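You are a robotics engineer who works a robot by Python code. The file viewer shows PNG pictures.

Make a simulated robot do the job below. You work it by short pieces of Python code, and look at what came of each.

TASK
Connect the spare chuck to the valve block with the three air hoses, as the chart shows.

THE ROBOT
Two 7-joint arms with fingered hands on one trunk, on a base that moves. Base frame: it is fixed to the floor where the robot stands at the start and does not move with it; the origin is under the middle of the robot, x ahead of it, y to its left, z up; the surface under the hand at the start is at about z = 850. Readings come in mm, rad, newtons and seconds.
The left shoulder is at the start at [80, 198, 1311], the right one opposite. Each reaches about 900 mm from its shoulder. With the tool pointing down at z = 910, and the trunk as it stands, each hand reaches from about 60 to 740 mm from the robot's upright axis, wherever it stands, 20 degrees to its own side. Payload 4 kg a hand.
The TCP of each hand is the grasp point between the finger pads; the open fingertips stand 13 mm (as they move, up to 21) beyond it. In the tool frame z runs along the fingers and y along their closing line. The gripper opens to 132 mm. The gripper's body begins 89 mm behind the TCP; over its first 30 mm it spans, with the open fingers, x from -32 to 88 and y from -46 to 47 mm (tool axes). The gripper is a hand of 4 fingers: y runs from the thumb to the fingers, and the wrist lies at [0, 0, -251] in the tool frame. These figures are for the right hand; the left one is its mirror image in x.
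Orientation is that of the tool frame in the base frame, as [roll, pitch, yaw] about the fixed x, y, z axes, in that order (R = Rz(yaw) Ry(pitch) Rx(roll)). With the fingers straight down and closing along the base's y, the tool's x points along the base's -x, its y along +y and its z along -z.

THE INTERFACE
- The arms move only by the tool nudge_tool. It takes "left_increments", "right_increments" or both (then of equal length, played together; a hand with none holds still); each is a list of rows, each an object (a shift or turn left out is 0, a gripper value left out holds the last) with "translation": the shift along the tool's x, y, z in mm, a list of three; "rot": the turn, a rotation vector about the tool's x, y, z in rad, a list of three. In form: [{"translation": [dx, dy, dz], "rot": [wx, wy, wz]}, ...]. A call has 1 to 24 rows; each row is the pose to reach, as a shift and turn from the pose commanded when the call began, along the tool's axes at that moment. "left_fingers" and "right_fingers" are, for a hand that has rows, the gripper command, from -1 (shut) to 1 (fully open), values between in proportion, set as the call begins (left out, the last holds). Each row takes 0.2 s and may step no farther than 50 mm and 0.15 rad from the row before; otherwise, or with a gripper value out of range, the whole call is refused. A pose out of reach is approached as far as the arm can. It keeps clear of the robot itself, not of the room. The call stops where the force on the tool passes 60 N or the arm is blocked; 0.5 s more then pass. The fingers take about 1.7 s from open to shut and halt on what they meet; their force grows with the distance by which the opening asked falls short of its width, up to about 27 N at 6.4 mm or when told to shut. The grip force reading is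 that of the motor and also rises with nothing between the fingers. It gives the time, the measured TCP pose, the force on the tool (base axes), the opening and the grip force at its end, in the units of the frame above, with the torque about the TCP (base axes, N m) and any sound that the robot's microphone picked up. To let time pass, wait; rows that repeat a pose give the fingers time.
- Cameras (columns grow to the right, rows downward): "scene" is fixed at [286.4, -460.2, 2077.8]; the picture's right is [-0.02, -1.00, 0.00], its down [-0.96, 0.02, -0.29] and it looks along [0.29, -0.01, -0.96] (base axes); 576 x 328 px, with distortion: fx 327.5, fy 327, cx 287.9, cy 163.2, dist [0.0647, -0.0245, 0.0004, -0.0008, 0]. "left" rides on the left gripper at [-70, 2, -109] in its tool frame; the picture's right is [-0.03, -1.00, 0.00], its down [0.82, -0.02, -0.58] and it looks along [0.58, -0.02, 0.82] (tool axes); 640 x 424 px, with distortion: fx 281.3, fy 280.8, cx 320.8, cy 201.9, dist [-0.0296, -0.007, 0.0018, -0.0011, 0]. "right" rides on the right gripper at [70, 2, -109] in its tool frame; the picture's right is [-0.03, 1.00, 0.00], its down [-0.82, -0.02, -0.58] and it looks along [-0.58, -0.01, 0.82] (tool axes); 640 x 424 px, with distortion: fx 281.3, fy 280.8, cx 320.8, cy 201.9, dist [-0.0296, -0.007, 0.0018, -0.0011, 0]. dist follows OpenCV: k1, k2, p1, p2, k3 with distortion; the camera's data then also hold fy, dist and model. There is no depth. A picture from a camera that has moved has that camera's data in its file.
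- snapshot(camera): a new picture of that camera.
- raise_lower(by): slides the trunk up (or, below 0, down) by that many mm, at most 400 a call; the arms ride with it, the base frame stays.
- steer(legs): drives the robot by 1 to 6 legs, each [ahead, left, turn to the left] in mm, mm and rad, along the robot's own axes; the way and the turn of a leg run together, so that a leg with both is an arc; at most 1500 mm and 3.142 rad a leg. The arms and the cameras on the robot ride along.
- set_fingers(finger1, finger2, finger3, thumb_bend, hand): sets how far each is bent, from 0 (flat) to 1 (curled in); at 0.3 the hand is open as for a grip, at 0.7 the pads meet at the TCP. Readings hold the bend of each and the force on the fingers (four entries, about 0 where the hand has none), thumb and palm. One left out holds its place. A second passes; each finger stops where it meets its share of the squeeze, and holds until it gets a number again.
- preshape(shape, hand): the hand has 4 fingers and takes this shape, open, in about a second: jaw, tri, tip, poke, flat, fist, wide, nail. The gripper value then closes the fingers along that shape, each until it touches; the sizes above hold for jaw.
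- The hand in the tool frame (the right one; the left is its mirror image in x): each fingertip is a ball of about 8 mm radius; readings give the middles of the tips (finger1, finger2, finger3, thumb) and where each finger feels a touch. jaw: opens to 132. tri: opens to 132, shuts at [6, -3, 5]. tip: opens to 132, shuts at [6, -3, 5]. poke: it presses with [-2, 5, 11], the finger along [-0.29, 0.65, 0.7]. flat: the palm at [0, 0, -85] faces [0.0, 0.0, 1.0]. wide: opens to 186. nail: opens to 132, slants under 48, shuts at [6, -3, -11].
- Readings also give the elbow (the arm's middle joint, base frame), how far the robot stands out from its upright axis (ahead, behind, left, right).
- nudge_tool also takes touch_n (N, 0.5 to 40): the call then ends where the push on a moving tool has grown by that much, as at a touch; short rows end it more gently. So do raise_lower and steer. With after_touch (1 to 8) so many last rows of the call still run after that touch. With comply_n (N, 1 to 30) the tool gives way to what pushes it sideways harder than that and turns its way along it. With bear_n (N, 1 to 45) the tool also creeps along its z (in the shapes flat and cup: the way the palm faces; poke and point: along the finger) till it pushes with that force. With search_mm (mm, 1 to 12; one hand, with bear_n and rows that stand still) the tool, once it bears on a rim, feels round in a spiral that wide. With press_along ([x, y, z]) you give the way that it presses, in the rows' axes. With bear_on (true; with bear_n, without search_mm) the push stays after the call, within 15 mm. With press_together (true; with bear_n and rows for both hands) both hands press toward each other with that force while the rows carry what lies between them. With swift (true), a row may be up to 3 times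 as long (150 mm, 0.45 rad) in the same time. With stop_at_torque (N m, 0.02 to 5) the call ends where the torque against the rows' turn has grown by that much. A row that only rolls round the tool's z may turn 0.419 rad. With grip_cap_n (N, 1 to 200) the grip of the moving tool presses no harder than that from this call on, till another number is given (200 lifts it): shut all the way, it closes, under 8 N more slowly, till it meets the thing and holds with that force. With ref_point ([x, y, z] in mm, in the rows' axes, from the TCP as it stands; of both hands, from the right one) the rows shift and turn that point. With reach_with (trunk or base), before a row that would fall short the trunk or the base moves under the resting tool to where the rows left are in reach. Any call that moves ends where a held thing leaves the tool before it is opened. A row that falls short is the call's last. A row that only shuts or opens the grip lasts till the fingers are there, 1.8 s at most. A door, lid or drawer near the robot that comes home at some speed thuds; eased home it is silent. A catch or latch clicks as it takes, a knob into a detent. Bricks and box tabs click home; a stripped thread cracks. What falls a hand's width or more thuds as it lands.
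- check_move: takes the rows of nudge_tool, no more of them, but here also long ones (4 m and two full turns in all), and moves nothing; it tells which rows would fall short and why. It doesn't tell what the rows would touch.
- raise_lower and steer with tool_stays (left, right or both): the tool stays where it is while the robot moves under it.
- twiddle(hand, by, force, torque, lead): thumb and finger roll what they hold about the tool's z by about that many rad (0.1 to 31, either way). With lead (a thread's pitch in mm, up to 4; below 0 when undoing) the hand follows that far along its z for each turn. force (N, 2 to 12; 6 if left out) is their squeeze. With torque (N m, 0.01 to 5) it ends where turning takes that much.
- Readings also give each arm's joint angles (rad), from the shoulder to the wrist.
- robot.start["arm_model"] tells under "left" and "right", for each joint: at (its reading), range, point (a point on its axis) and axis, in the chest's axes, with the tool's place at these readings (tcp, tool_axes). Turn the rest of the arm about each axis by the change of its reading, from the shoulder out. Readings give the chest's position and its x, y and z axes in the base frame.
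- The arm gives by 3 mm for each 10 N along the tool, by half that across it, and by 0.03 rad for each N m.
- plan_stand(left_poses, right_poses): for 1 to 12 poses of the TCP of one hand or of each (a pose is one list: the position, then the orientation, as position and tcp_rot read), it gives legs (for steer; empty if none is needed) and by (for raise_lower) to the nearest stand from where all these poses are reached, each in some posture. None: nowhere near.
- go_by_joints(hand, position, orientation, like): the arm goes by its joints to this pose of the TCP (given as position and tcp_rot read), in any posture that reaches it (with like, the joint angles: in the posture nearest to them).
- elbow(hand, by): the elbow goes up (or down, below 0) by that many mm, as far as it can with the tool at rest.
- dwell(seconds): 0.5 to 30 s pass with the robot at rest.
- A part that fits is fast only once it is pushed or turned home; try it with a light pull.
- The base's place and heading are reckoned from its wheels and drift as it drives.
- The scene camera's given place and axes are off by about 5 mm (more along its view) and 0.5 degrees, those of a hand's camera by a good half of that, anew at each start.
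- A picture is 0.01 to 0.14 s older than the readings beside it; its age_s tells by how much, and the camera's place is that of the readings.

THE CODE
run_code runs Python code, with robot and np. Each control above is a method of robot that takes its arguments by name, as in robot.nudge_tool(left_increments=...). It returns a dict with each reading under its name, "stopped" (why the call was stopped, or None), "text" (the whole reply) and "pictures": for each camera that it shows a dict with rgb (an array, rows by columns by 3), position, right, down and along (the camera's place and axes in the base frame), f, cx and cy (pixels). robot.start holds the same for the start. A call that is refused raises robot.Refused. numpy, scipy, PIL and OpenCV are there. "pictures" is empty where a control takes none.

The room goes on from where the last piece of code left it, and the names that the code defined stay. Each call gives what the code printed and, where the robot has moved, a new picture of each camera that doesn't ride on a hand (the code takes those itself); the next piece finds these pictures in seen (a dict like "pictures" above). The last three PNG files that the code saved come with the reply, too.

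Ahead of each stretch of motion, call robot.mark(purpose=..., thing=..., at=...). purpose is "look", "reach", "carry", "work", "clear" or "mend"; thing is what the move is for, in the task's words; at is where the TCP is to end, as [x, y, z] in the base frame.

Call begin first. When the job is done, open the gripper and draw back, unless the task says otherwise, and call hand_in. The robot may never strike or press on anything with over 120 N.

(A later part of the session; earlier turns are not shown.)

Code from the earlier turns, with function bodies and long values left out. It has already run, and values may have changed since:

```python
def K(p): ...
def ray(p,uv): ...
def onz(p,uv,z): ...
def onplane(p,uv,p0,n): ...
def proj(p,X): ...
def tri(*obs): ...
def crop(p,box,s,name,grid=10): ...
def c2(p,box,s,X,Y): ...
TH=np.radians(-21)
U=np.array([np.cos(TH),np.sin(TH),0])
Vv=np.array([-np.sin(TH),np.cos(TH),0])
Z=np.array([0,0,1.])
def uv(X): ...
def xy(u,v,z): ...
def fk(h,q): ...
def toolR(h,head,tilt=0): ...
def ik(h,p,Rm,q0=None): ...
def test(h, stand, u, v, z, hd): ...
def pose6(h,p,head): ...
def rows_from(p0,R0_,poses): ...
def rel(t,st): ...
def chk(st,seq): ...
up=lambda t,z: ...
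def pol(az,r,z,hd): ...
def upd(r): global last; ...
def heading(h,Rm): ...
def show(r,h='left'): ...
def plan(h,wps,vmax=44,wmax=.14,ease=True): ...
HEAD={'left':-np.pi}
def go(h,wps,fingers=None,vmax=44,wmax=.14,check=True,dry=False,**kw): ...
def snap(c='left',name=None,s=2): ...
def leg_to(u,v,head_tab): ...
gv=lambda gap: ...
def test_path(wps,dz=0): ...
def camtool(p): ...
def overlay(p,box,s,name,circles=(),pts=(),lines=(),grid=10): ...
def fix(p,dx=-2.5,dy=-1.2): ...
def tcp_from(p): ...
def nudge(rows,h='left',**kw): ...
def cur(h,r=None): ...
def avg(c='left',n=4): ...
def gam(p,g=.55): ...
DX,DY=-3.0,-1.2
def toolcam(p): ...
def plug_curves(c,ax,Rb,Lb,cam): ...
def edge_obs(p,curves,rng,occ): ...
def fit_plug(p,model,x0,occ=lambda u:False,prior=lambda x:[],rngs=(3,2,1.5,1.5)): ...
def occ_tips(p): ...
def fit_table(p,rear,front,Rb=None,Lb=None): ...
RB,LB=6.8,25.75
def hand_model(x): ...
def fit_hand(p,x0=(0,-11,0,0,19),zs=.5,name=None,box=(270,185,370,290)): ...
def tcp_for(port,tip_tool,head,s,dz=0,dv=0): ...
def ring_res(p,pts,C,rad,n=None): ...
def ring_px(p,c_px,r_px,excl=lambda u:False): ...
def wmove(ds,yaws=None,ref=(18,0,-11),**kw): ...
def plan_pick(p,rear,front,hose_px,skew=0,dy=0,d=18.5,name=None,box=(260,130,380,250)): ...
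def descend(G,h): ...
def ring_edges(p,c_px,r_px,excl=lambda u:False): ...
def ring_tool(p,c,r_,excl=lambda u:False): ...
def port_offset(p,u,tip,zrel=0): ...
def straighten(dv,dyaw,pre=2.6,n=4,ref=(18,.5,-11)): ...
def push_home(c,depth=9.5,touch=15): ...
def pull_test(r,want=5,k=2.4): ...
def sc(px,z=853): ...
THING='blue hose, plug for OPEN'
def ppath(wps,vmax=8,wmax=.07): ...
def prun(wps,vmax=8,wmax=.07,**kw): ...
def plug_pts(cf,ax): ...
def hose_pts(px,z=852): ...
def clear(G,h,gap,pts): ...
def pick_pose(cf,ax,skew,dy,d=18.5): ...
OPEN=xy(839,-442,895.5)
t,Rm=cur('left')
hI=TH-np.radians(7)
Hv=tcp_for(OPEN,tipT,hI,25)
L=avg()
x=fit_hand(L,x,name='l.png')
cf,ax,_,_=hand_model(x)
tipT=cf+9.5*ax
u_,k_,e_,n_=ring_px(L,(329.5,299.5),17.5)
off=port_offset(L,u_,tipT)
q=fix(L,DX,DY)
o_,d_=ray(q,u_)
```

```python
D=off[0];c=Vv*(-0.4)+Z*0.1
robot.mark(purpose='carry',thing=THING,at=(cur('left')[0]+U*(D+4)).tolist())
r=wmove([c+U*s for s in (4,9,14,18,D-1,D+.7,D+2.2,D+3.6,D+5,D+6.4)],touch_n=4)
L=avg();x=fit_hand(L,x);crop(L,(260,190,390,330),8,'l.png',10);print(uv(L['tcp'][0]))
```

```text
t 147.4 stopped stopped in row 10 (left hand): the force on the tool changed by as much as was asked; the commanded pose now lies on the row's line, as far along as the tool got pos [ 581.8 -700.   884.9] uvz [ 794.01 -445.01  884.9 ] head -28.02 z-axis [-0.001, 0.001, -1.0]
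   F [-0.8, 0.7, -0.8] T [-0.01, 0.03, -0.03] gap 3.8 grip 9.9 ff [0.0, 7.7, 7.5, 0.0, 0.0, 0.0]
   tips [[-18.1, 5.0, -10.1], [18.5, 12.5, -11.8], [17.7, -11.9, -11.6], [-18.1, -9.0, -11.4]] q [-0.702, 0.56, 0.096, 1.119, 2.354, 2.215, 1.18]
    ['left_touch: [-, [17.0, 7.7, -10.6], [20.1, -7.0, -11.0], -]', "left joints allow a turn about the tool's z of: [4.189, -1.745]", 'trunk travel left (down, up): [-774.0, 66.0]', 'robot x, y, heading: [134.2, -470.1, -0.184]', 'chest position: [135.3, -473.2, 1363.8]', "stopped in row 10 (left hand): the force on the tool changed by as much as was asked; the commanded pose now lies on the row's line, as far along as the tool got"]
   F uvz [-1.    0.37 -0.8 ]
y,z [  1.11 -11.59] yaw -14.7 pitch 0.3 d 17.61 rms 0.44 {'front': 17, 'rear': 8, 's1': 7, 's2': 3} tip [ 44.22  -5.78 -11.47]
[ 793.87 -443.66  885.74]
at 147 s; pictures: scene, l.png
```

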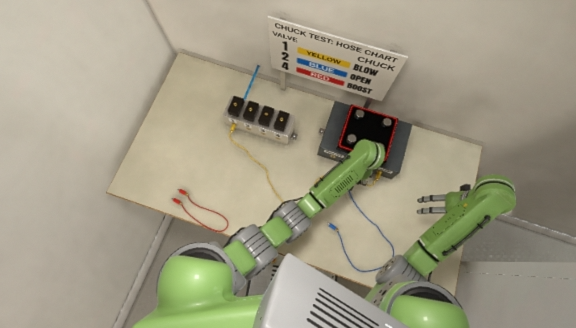

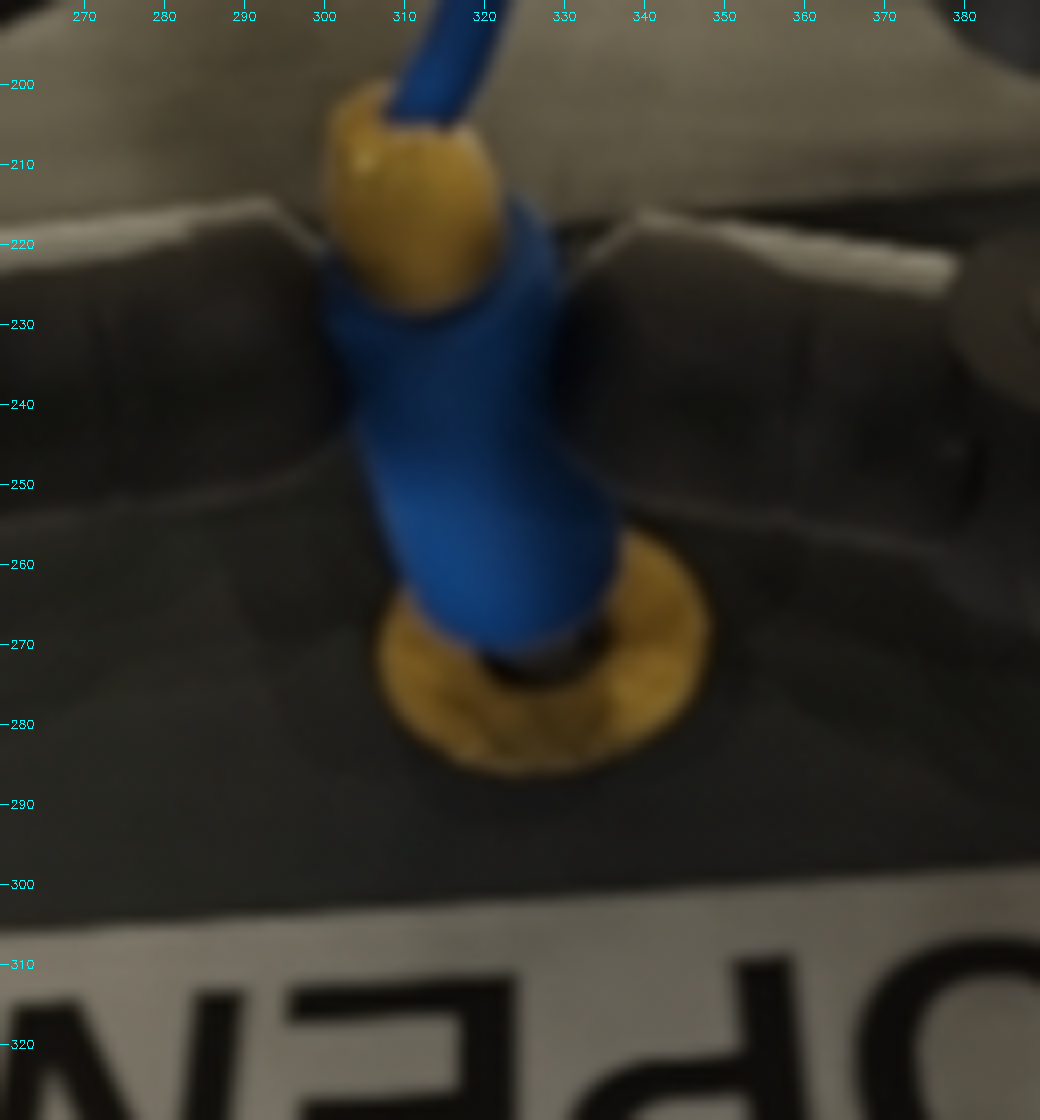

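```python
robot.mark(purpose='work',thing=THING+', press home',at=(cur('left')[0]+U*10+Vv*3).tolist())
r=straighten(3.7,5)
L=avg();x=fit_hand(L,(0,-11,-.12,0,18.5));crop(L,(260,190,390,330),8,'l.png',10);print(uv(L['tcp'][0]),np.degrees(heading('left',L['tcp'][1])-TH))
```

```text
t 148.6 stopped None pos [ 584.  -700.2  885.7] uvz [ 796.14 -444.41  885.7 ] head -23.66 z-axis [0.0, 0.005, -1.0]
   F [-4.3, -0.2, -0.1] T [-0.01, -0.03, -0.07] gap 3.4 grip 6.1 ff [0.1, 6.0, 3.0, 0.0, 0.0, 0.1]
   tips [[-18.1, 5.0, -10.1], [18.2, 13.9, -11.1], [18.0, -11.9, -12.2], [-18.1, -9.0, -11.4]] q [-0.698, 0.571, 0.091, 1.112, 2.353, 2.215, 1.253]
    ['left_touch: [-, [17.3, 9.0, -10.2], [19.5, -5.3, -11.2], -]', "left joints allow a turn about the tool's z of: [4.363, -1.745]", 'trunk travel left (down, up): [-774.0, 66.0]', 'robot x, y, heading: [134.2, -470.1, -0.184]', 'chest position: [133.1, -471.4, 1365.6]']
   F uvz [-3.94 -1.73 -0.1 ]
y,z [  1.75 -11.98] yaw -8.4 pitch 0.3 d 15.83 rms 0.44 {'front': 17, 'rear': 9, 's1': 6, 's2': 4} tip [ 43.06  -1.93 -11.83]
[ 795.69 -443.77  886.39] -2.6086069753805416
at 149 s; pictures: scene, l.png
```

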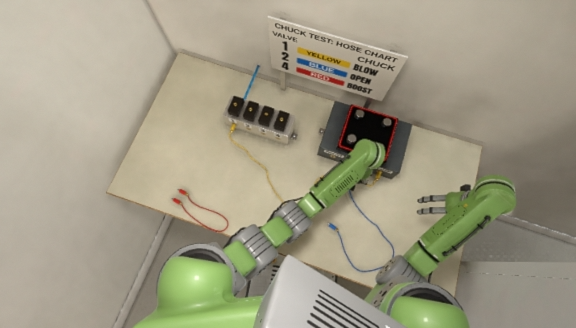

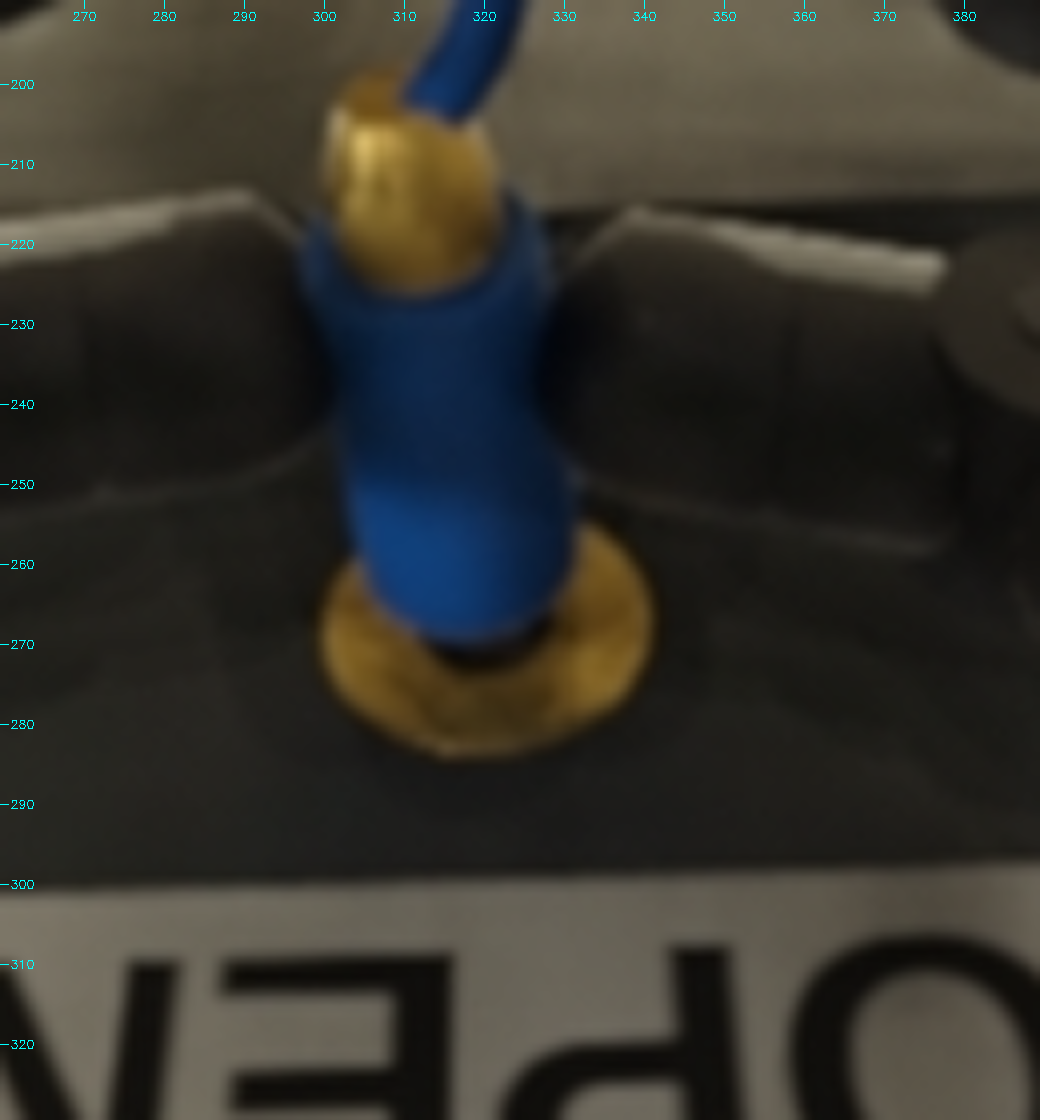

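```python
r=push_home(1.5*Vv-0.6*Z)
print('snap' in r['text'])
L=avg();crop(L,(260,190,390,330),8,'l.png',10);print(uv(L['tcp'][0]))
```

```text
t 151.1 stopped None pos [ 587.9 -699.4  884.7] uvz [ 799.49 -442.26  884.7 ] head -23.61 z-axis [-0.004, 0.005, -1.0]
   F [-15.4, 3.6, 0.0] T [-0.04, -0.18, -0.12] gap 1.7 grip 16.2 ff [0.0, 14.5, 12.3, 0.1, 0.1, 0.0]
   tips [[-17.7, 3.9, -10.7], [18.2, 13.9, -11.1], [18.4, -9.7, -12.8], [-18.6, -6.9, -9.9]] q [-0.689, 0.593, 0.075, 1.082, 2.372, 2.19, 1.26]
    ['left_touch: [-, [17.7, 8.7, -11.2], [18.9, -5.1, -12.1], -]', "left joints allow a turn about the tool's z of: [4.363, -1.745]", 'trunk travel left (down, up): [-774.0, 66.0]', 'robot x, y, heading: [134.1, -470.0, -0.184]', 'chest position: [132.0, -472.9, 1365.4]']
   F uvz [-15.67  -2.16   0.  ]
False
[ 800.08 -440.63  883.54]
at 151 s; pictures: scene, l.png
```

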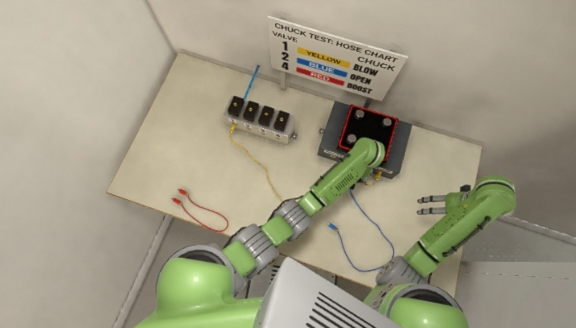

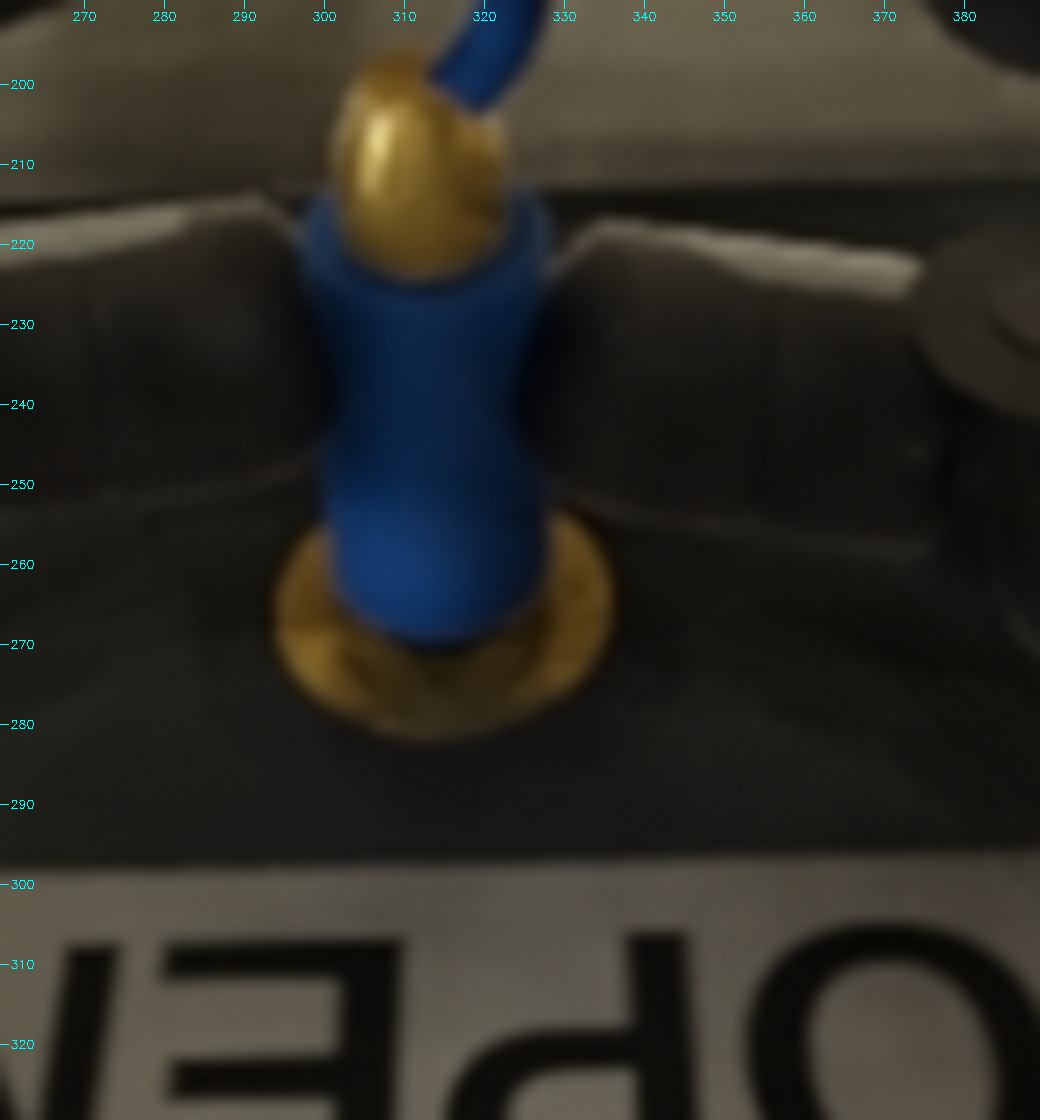

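```python
r=wmove([U*s for s in (.5,1.5,2.5,3.5,4.5,5.3,6)],left_fingers=-1,grip_cap_n=21,touch_n=10)
print('snap' in r['text'])
L=avg();crop(L,(260,190,390,330),8,'l.png',10);print(uv(L['tcp'][0]))
```

```text
t 152.8 stopped None pos [ 593.2 -701.2  883.7] uvz [ 805.09 -442.04  883.7 ] head -23.49 z-axis [-0.004, 0.004, -1.0]
   F [-18.9, 5.9, 1.5] T [-0.09, -0.23, -0.08] gap 0.7 grip 21.4 ff [0.0, 19.3, 18.4, 0.1, 0.0, 0.0]
   tips [[-17.6, 5.4, -9.1], [18.4, 13.2, -11.2], [18.4, -9.7, -12.8], [-18.6, -6.9, -9.9]] q [-0.684, 0.62, 0.063, 1.052, 2.386, 2.166, 1.272]
    ['left_touch: [-, [17.3, 9.2, -11.2], [18.8, -5.0, -10.7], -]', "left joints allow a turn about the tool's z of: [4.363, -1.745]", 'trunk travel left (down, up): [-774.0, 66.0]', 'robot x, y, heading: [134.1, -470.0, -0.184]', 'chest position: [129.7, -471.9, 1363.9]', 'heard: snap']
   F uvz [-19.76  -1.27   1.5 ]
True
[ 804.81 -440.79  884.01]
at 153 s; pictures: scene, l.png
```

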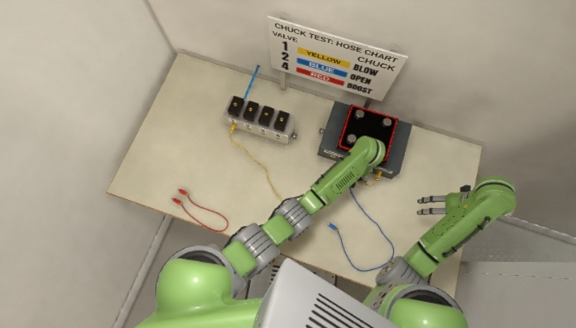

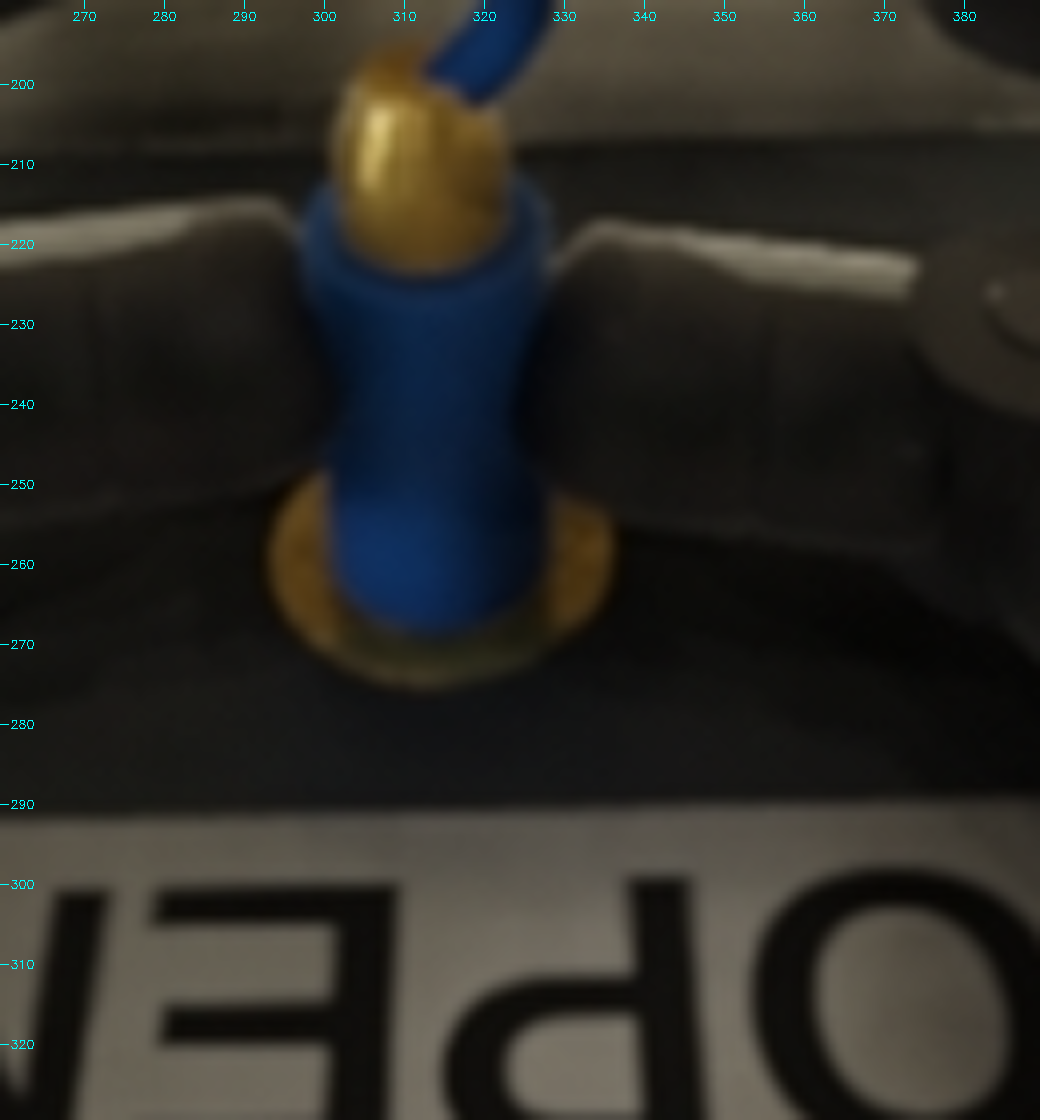

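```python
r=pull_test(r,want=5,k=2.35)
L=avg();crop(L,(260,190,390,330),8,'l.png',10);print(uv(L['tcp'][0]))
S=avg('scene',4);crop(S,(280,150,430,290),7,'s.png',10)
```

```text
t 154.2 stopped None pos [ 591.4 -701.6  884.9] uvz [ 803.55 -443.06  884.9 ] head -23.43 z-axis [-0.001, 0.005, -1.0]
   F [1.4, -2.5, -2.4] T [0.04, 0.06, -0.05] gap 0.6 grip 21.0 ff [0.0, 18.3, 16.7, 0.1, 0.0, 0.1]
   tips [[-17.6, 5.4, -9.1], [18.4, 13.2, -11.2], [18.4, -9.7, -12.8], [-18.6, -6.9, -9.9]] q [-0.691, 0.59, 0.084, 1.087, 2.361, 2.199, 1.258]
    ['left_mean force: [0.73, -2.93, -2.59]', 'left_touch: [-, [18.2, 9.3, -10.7], [19.6, -4.9, -10.7], -]', 'right_mean force: [0.19, 0.05, -0.16]', "left joints allow a turn about the tool's z of: [4.363, -1.745]", 'trunk travel left (down, up): [-774.0, 66.0]', 'robot x, y, heading: [134.4, -470.1, -0.184]', 'chest position: [136.1, -474.5, 1364.1]']
   F uvz [ 1.73 -2.47 -2.59]
[ 803.46 -441.71  885.4 ]
at 154 s; pictures: scene, l.png, s.png
```

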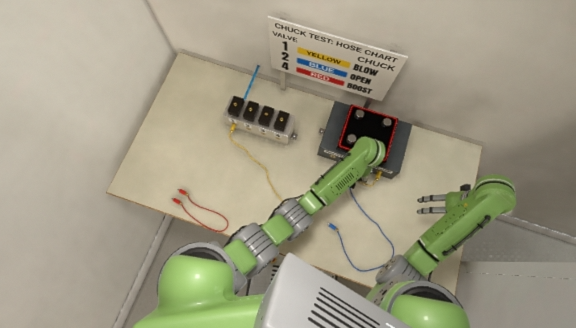

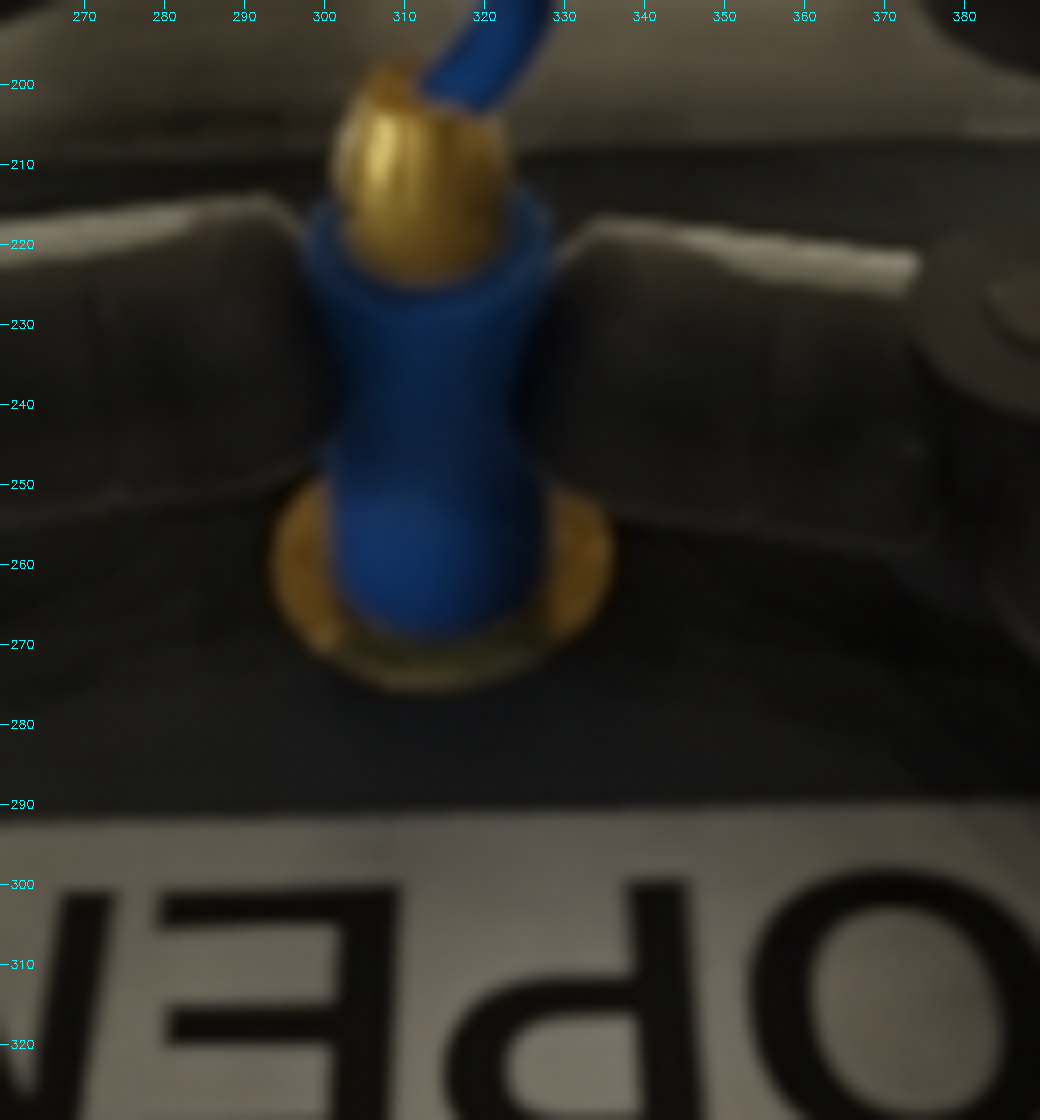

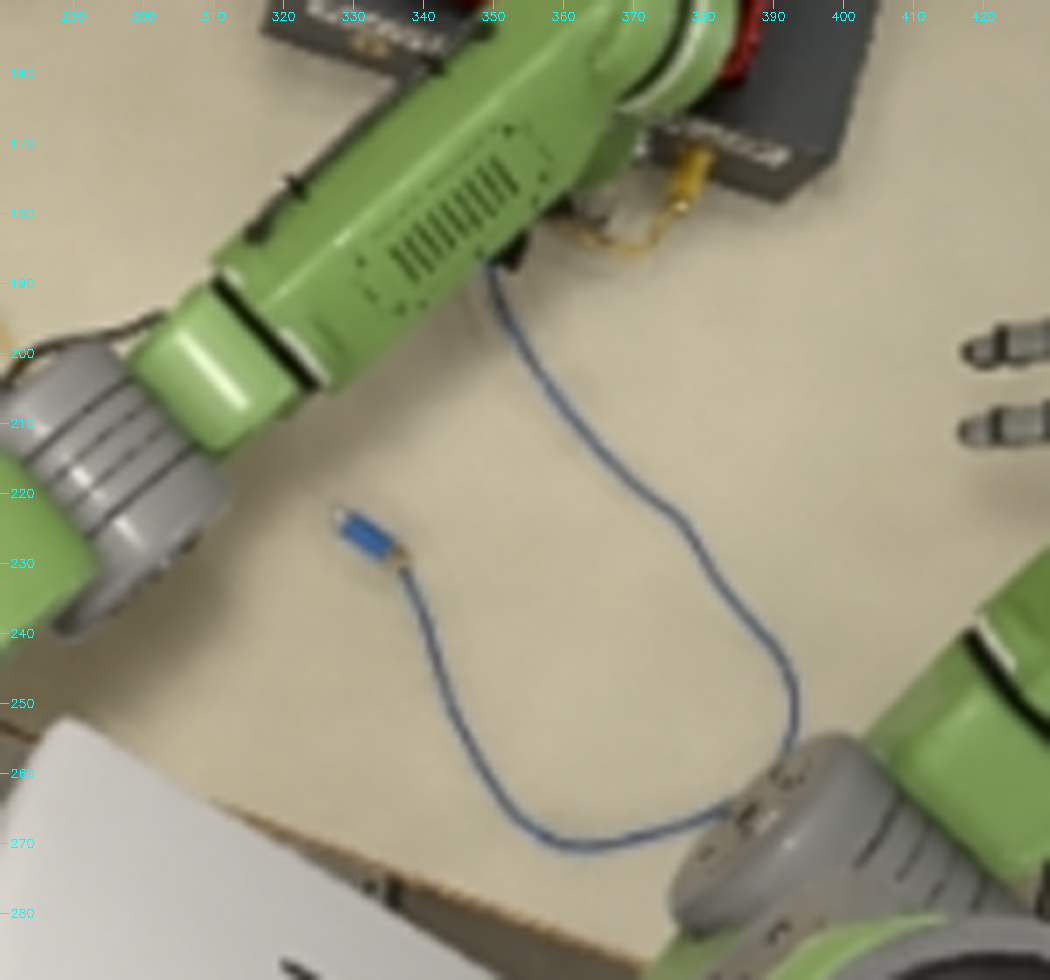

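```python
r=wmove([-U*.9,-U*1.7,-U*1.7,-U*1.7])
L=avg();crop(L,(260,190,390,330),6,'l.png',10);print(uv(L['tcp'][0]))
crop(S,(315,212,355,252),20,'s.png',5)
for k in [(328.6,224),(335.2,228.3),(337,229.7),(339.5,235),(342,243)]: print(sc(k,856).round(1))
```

```text
t 155.1 stopped None pos [ 591.3 -701.2  885. ] uvz [ 803.31 -442.72  885.  ] head -23.55 z-axis [0.0, 0.005, -1.0]
   F [3.6, -4.0, -1.0] T [0.06, 0.04, -0.04] gap 0.6 grip 21.0 ff [0.0, 18.6, 16.6, 0.0, 0.0, 0.0]
   tips [[-17.6, 5.4, -9.1], [18.4, 13.2, -11.2], [18.4, -9.7, -12.8], [-18.6, -6.9, -9.9]] q [-0.691, 0.585, 0.086, 1.093, 2.36, 2.201, 1.257]
    ['left_mean force: [3.58, -4.05, -1.72]', 'left_touch: [-, [18.9, 9.8, -10.2], [18.3, -5.3, -11.2], -]', 'right_mean force: [-0.25, -0.5, 0.4]', "left joints allow a turn about the tool's z of: [4.363, -1.745]", 'trunk travel left (down, up): [-774.0, 66.0]', 'robot x, y, heading: [134.2, -470.1, -0.184]', 'chest position: [136.4, -473.9, 1363.8]']
   F uvz [ 4.79 -2.5  -1.72]
[ 803.17 -441.38  885.55]
[ 595.1 -418.8  856. ]
[ 588.8 -445.9  856. ]
[ 586.3 -453.5  856. ]
[ 571.5 -467.5  856. ]
[ 547.8 -484.   856. ]
at 155 s; pictures: scene, l.png, s.png
```

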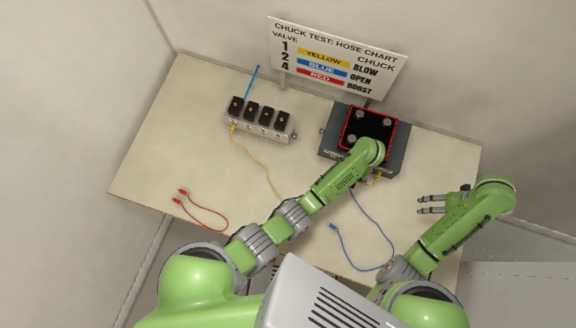

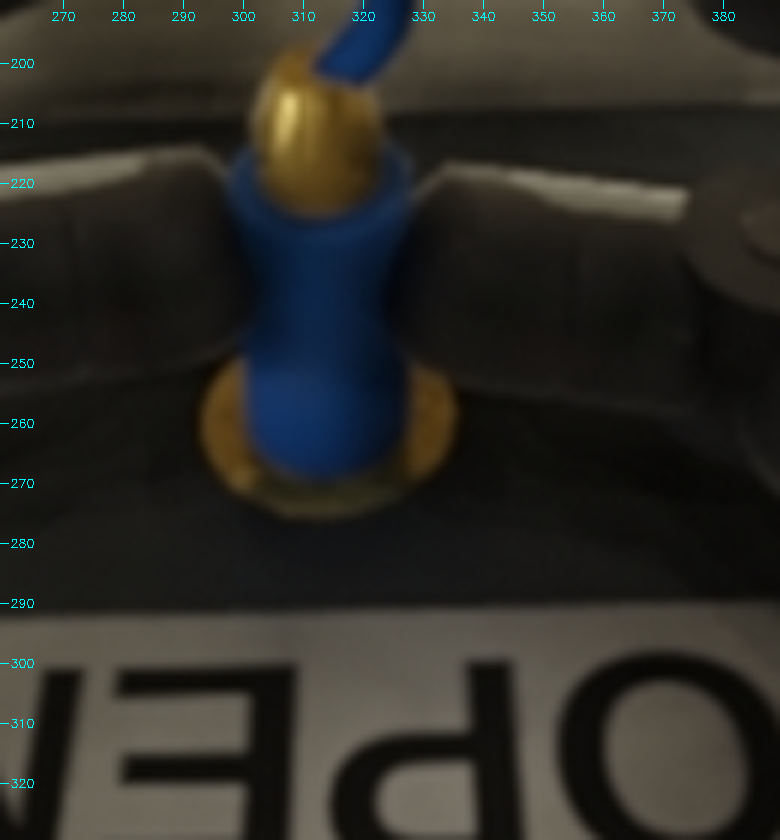

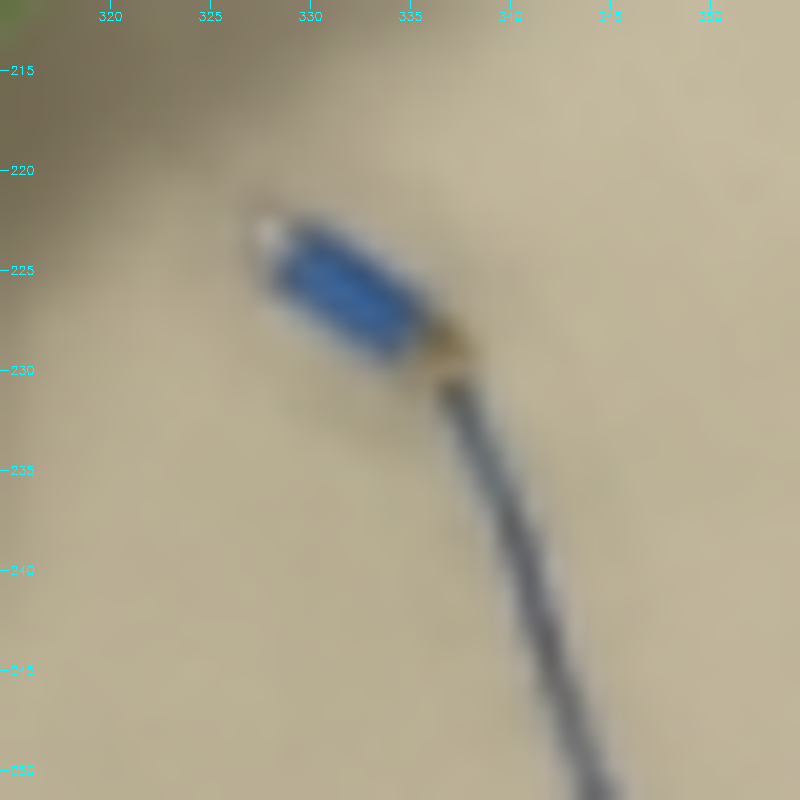

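```python
t,Rm=cur('left')
robot.mark(purpose='clear',thing=THING,at=(t+22*Z).tolist())
r=wmove([1.8*U-.5*Z]*3+[U+3*Z],left_fingers=gv(32))
t,Rm=cur('left');h0=HEAD['left']
THING='blue hose, plug for valve 2'
G=xy(586.5,-455,888)
robot.mark(purpose='reach',thing=THING,at=G.tolist())
r=go('left',[(t-3*U+20*Z,h0),(xy(755,-445,922),h0+np.radians(8)),(xy(650,-452,912),np.radians(22)),(G,np.radians(43))],vmax=32,wmax=.14)
L=avg();crop(L,(220,60,440,260),5,'l.png',20)
```

```text
t 156.5 stopped None pos [ 589.6 -698.5  888.6] uvz [ 800.76 -440.81  888.6 ] head -23.43 z-axis [-0.001, 0.003, -1.0]
   F [-0.4, -0.7, 0.6] T [-0.04, -0.03, 0.02] gap 32.8 grip 0.0 ff [0.0, 0.0, 0.1, 0.0, 0.1, 0.0]
   tips [[-17.9, 24.7, -11.3], [18.1, 23.9, -10.4], [18.4, -24.2, -11.1], [-18.0, -24.2, -10.3]] q [-0.691, 0.581, 0.091, 1.098, 2.354, 2.213, 1.251]
    ["left joints allow a turn about the tool's z of: [4.363, -1.745]", 'trunk travel left (down, up): [-774.0, 66.0]', 'robot x, y, heading: [134.2, -470.0, -0.184]', 'chest position: [134.8, -473.4, 1364.1]']
   F uvz [-0.12 -0.8   0.6 ]
t 159.3 stopped None pos [ 386.6 -637.5  888.8] uvz [ 589.38 -456.61  888.8 ] head 43.43 z-axis [0.006, -0.001, -1.0]
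   F [-0.4, -0.5, 0.4] T [0.04, 0.01, 0.01] gap 32.7 grip 0.0 ff [0.0, 0.0, 0.0, 0.1, 0.1, 0.1]
   tips [[-17.9, 24.7, -11.3], [18.1, 23.9, -10.4], [18.4, -24.2, -11.1], [-18.0, -24.2, -10.3]] q [-1.012, 0.056, 0.154, 1.812, 1.979, 2.71, 2.363]
    ["left joints allow a turn about the tool's z of: [5.76, -0.698]", 'trunk travel left (down, up): [-774.0, 66.0]', 'robot x, y, heading: [134.2, -470.1, -0.184]', 'chest position: [134.7, -473.0, 1363.8]']
at 159 s; pictures: scene, l.png
```

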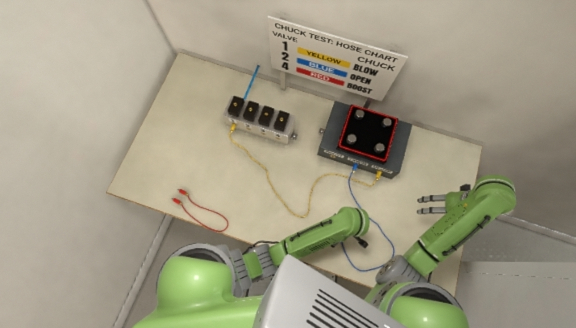

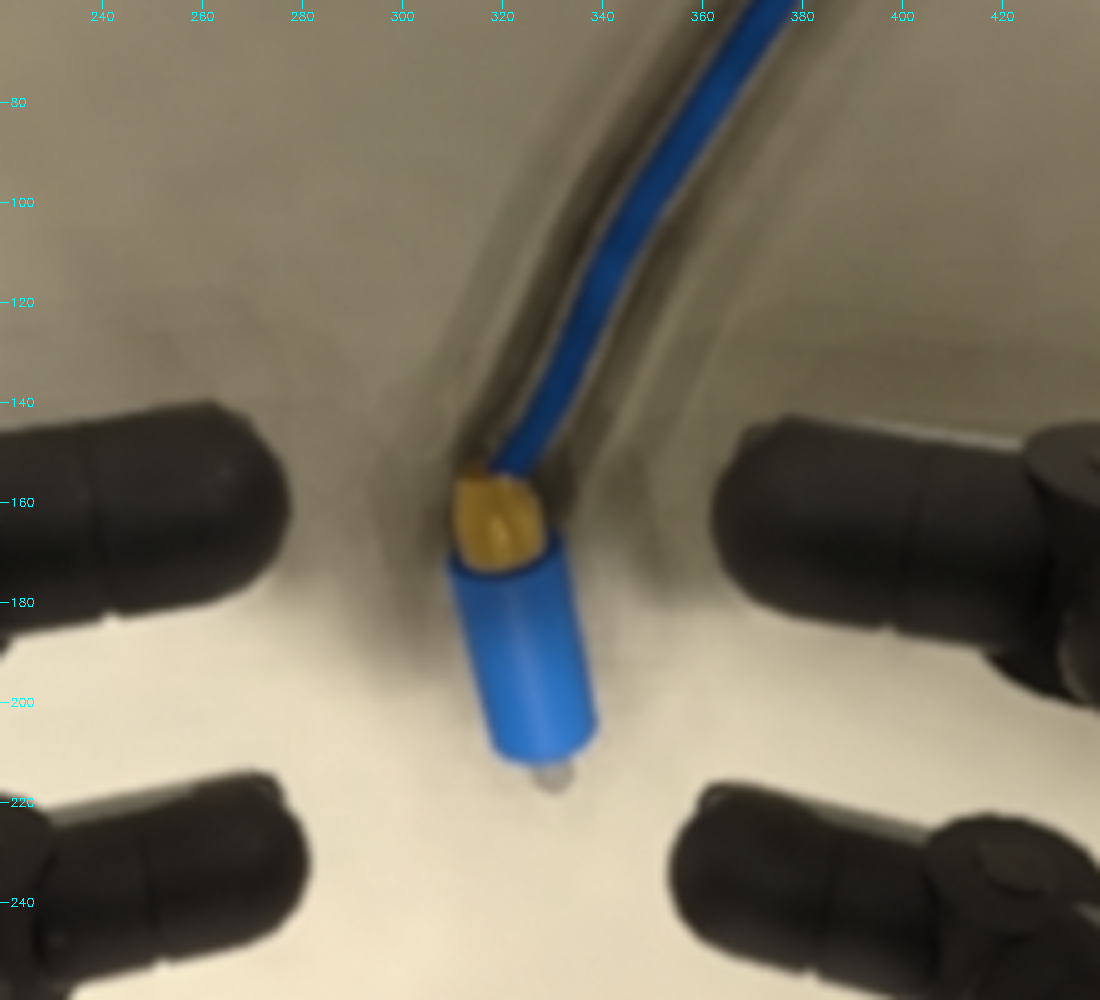

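```python
hp=[(322,152),(331,135),(341,112),(356,88),(373,62)]
G,h=plan_pick(L,(320,174.5),(328.5,212),hp,skew=-6,dy=2,name='l.png',box=(280,120,380,230))
q=fix(L,DX,DY)
x2,e,c,m2=fit_table(L,(320,174.5),(328.5,212),RB,LB);cf2,ax2,_,_=m2(x2)
H=hose_pts(hp)
for sk in (-4,-7,-10):
  for dy in (0,2,4):
    G,h=pick_pose(cf2,ax2,sk,dy,18.5)
    print(sk,dy,'hose',min(clear(G,h,32,H).values()),'own',min(clear(G,h,32,plug_pts(cf2,ax2)).values()))
```

```text
plug front [ 596.34 -422.47  856.8 ] head 55.9 rms 0.16 G [ 381.84 -635.92  856.8 ] hand head 49.9
  points in new tool frame [[1.8, 1.1], [-7.8, -4.5], [-19.9, -10.4], [-31.2, -18.3], [-42.4, -26.4]]
-4 0 hose 0.7 own 9.4
-4 2 hose 2.2 own 7.4
-4 4 hose 3.5 own 5.4
-7 0 hose 2.7 own 9.3
-7 2 hose 4.2 own 7.3
-7 4 hose 5.7 own 5.3
-10 0 hose 4.8 own 9.1
-10 2 hose 6.4 own 7.1
-10 4 hose 8.0 own 5.1
at 159 s; pictures: l.png
```

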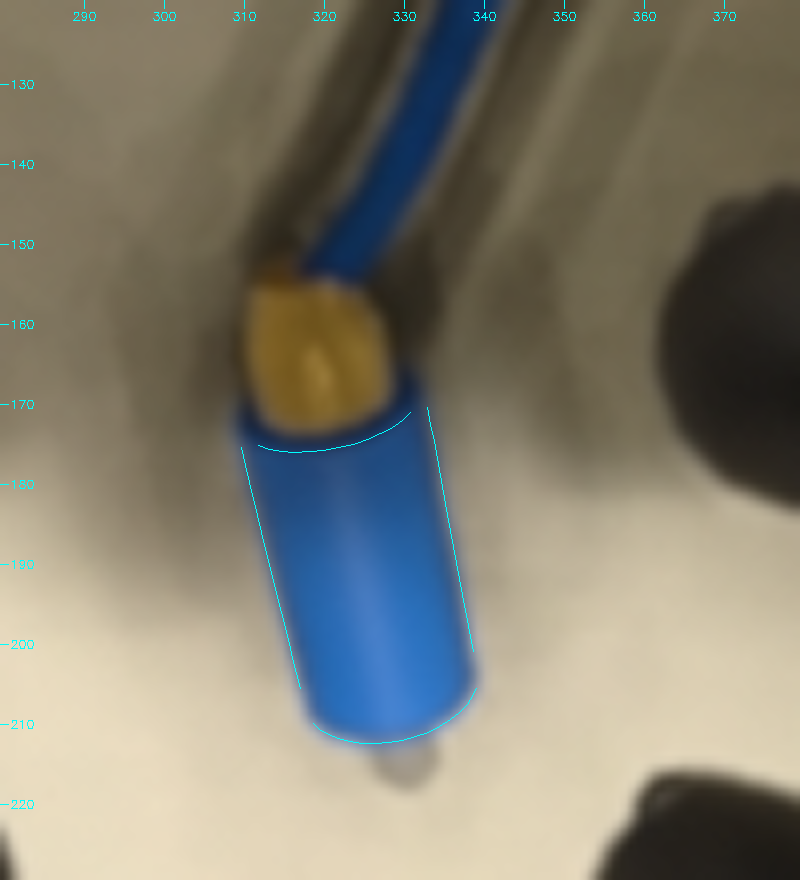

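```python
G,h=pick_pose(cf2,ax2,-7,2,18.3)
robot.mark(purpose='reach',thing=THING,at=np.r_[G[:2],847].tolist())
r=descend(G,h)
L=avg();crop(L,(240,120,400,300),5,'l.png',20);x=fit_hand(L,(2,-9.5,-.12,0,18.5),zs=5)
```

```text
t 162.1 stopped stopped in row 11 (left hand): the force on the tool changed by as much as was asked; the commanded pose now lies on the row's line, as far along as the tool got pos [ 381.8 -638.4  848.2] uvz [ 585.22 -459.17  848.2 ] head 48.99 z-axis [-0.007, 0.003, -1.0]
   F [0.6, -0.2, 1.3] T [-0.04, -0.01, -0.01] gap 32.1 grip 0.0 ff [0.5, 0.2, 0.1, 0.0, 0.0, 0.0]
   tips [[-17.9, 24.7, -11.3], [18.1, 23.9, -10.4], [18.4, -24.2, -11.1], [-18.0, -24.2, -10.3]] q [-1.018, 0.094, 0.021, 1.785, 2.196, 2.454, 2.676]
    ['left_touch: [[-18.2, 19.1, -3.1], -, -, -]', "left joints allow a turn about the tool's z of: [5.76, -0.175]", 'trunk travel left (down, up): [-774.0, 66.0]', 'robot x, y, heading: [134.2, -470.1, -0.184]', 'chest position: [134.7, -473.1, 1363.8]', "stopped in row 11 (left hand): the force on the tool changed by as much as was asked; the commanded pose now lies on the row's line, as far along as the tool got"]
y,z [ 2.39 -8.21] yaw -7.2 pitch -1.2 d 20.44 rms 0.18 {'front': 17, 'rear': 13, 's1': 16, 's2': 16} tip [47.69 -1.39 -8.85]
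at 162 s; pictures: scene, l.png
```

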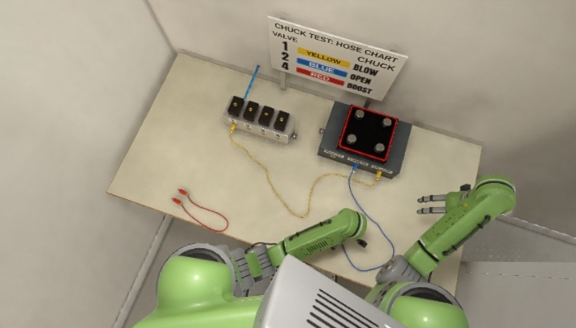

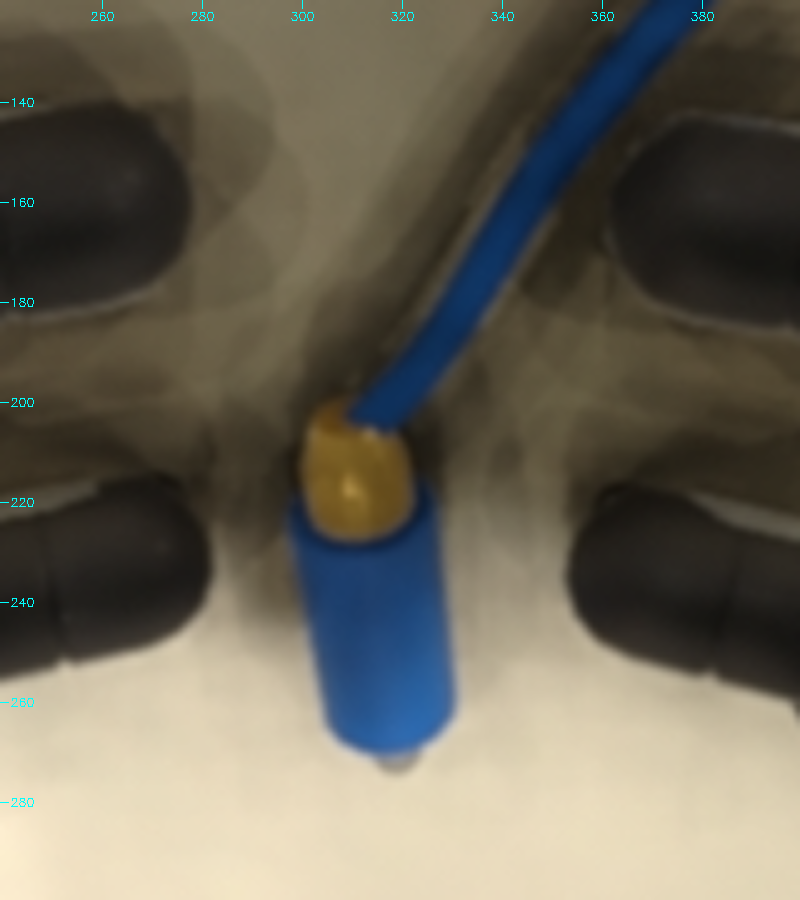

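```python
r=nudge([(0,0,0)]*6,left_fingers=-1,grip_cap_n=5,bear_n=3)
L=avg();x=fit_hand(L,(0,-11,-.25,0,19),name='l.png')
ff=r['left_finger forces']
if ff[1]>2 and ff[2]>2 and abs(x[0])<3:
    t,Rm=cur('left')
    robot.mark(purpose='carry',thing=THING,at=(t+24*Z).tolist())
    r=nudge([(0,0,-8),(0,0,-16),(0,0,-24)])
    L=avg();x=fit_hand(L,x,name='l2.png')
```

```text
t 164.6 stopped None pos [ 381.1 -637.7  846.6] uvz [ 584.32 -458.77  846.6 ] head 48.99 z-axis [-0.006, 0.003, -1.0]
   F [0.3, 0.5, 2.6] T [0.0, 0.02, 0.02] gap 5.2 grip 4.9 ff [0.8, 4.0, 3.6, 0.0, 0.9, 0.0]
   tips [[-18.3, 5.8, -10.9], [17.6, 14.3, -11.0], [18.1, -12.7, -11.3], [-19.5, -10.0, -11.1]] q [-1.018, 0.093, 0.021, 1.787, 2.199, 2.45, 2.677]
    ['left_mean force: [-0.06, -0.04, 3.37]', 'left_touch: [[-17.7, 5.8, -3.0], [17.2, 7.9, -9.9], [20.4, -7.3, -10.8], [-18.2, -8.7, -3.3]]', 'right_mean force: [-0.01, -0.19, 0.04]', "left joints allow a turn about the tool's z of: [5.76, -0.175]", 'trunk travel left (down, up): [-774.0, 66.0]', 'robot x, y, heading: [134.2, -470.1, -0.184]', 'chest position: [134.5, -472.7, 1363.8]']
y,z [ 1.32 -9.6 ] yaw -14.1 pitch -0.9 d 18.69 rms 0.34 {'front': 17, 'rear': 10, 's1': 9, 's2': 4} tip [ 45.33  -5.55 -10.04]
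t 165.6 stopped None pos [ 380.5 -636.9  870.3] uvz [ 583.47 -458.24  870.3 ] head 48.99 z-axis [-0.006, 0.003, -1.0]
   F [-0.6, 0.4, -0.6] T [0.02, 0.02, 0.0] gap 4.9 grip 4.6 ff [0.0, 3.8, 3.5, 0.1, 0.0, 0.0]
   tips [[-18.3, 5.8, -10.9], [17.6, 14.3, -11.0], [18.1, -12.7, -11.3], [-19.5, -10.0, -11.1]] q [-1.018, 0.075, 0.082, 1.813, 2.08, 2.601, 2.56]
    ['left_touch: [-, [17.3, 7.5, -9.5], [19.5, -7.0, -10.8], -]', "left joints allow a turn about the tool's z of: [5.76, -0.349]", 'trunk travel left (down, up): [-774.0, 66.0]', 'robot x, y, heading: [134.2, -470.1, -0.184]', 'chest position: [134.7, -472.9, 1363.8]']
y,z [ 1.12 -9.89] yaw -13.4 pitch 0.2 d 18.25 rms 0.25 {'front': 17, 'rear': 8, 's1': 9, 's2': 4} tip [44.99 -5.33 -9.8 ]
at 166 s; pictures: scene, l.png, l2.png
```

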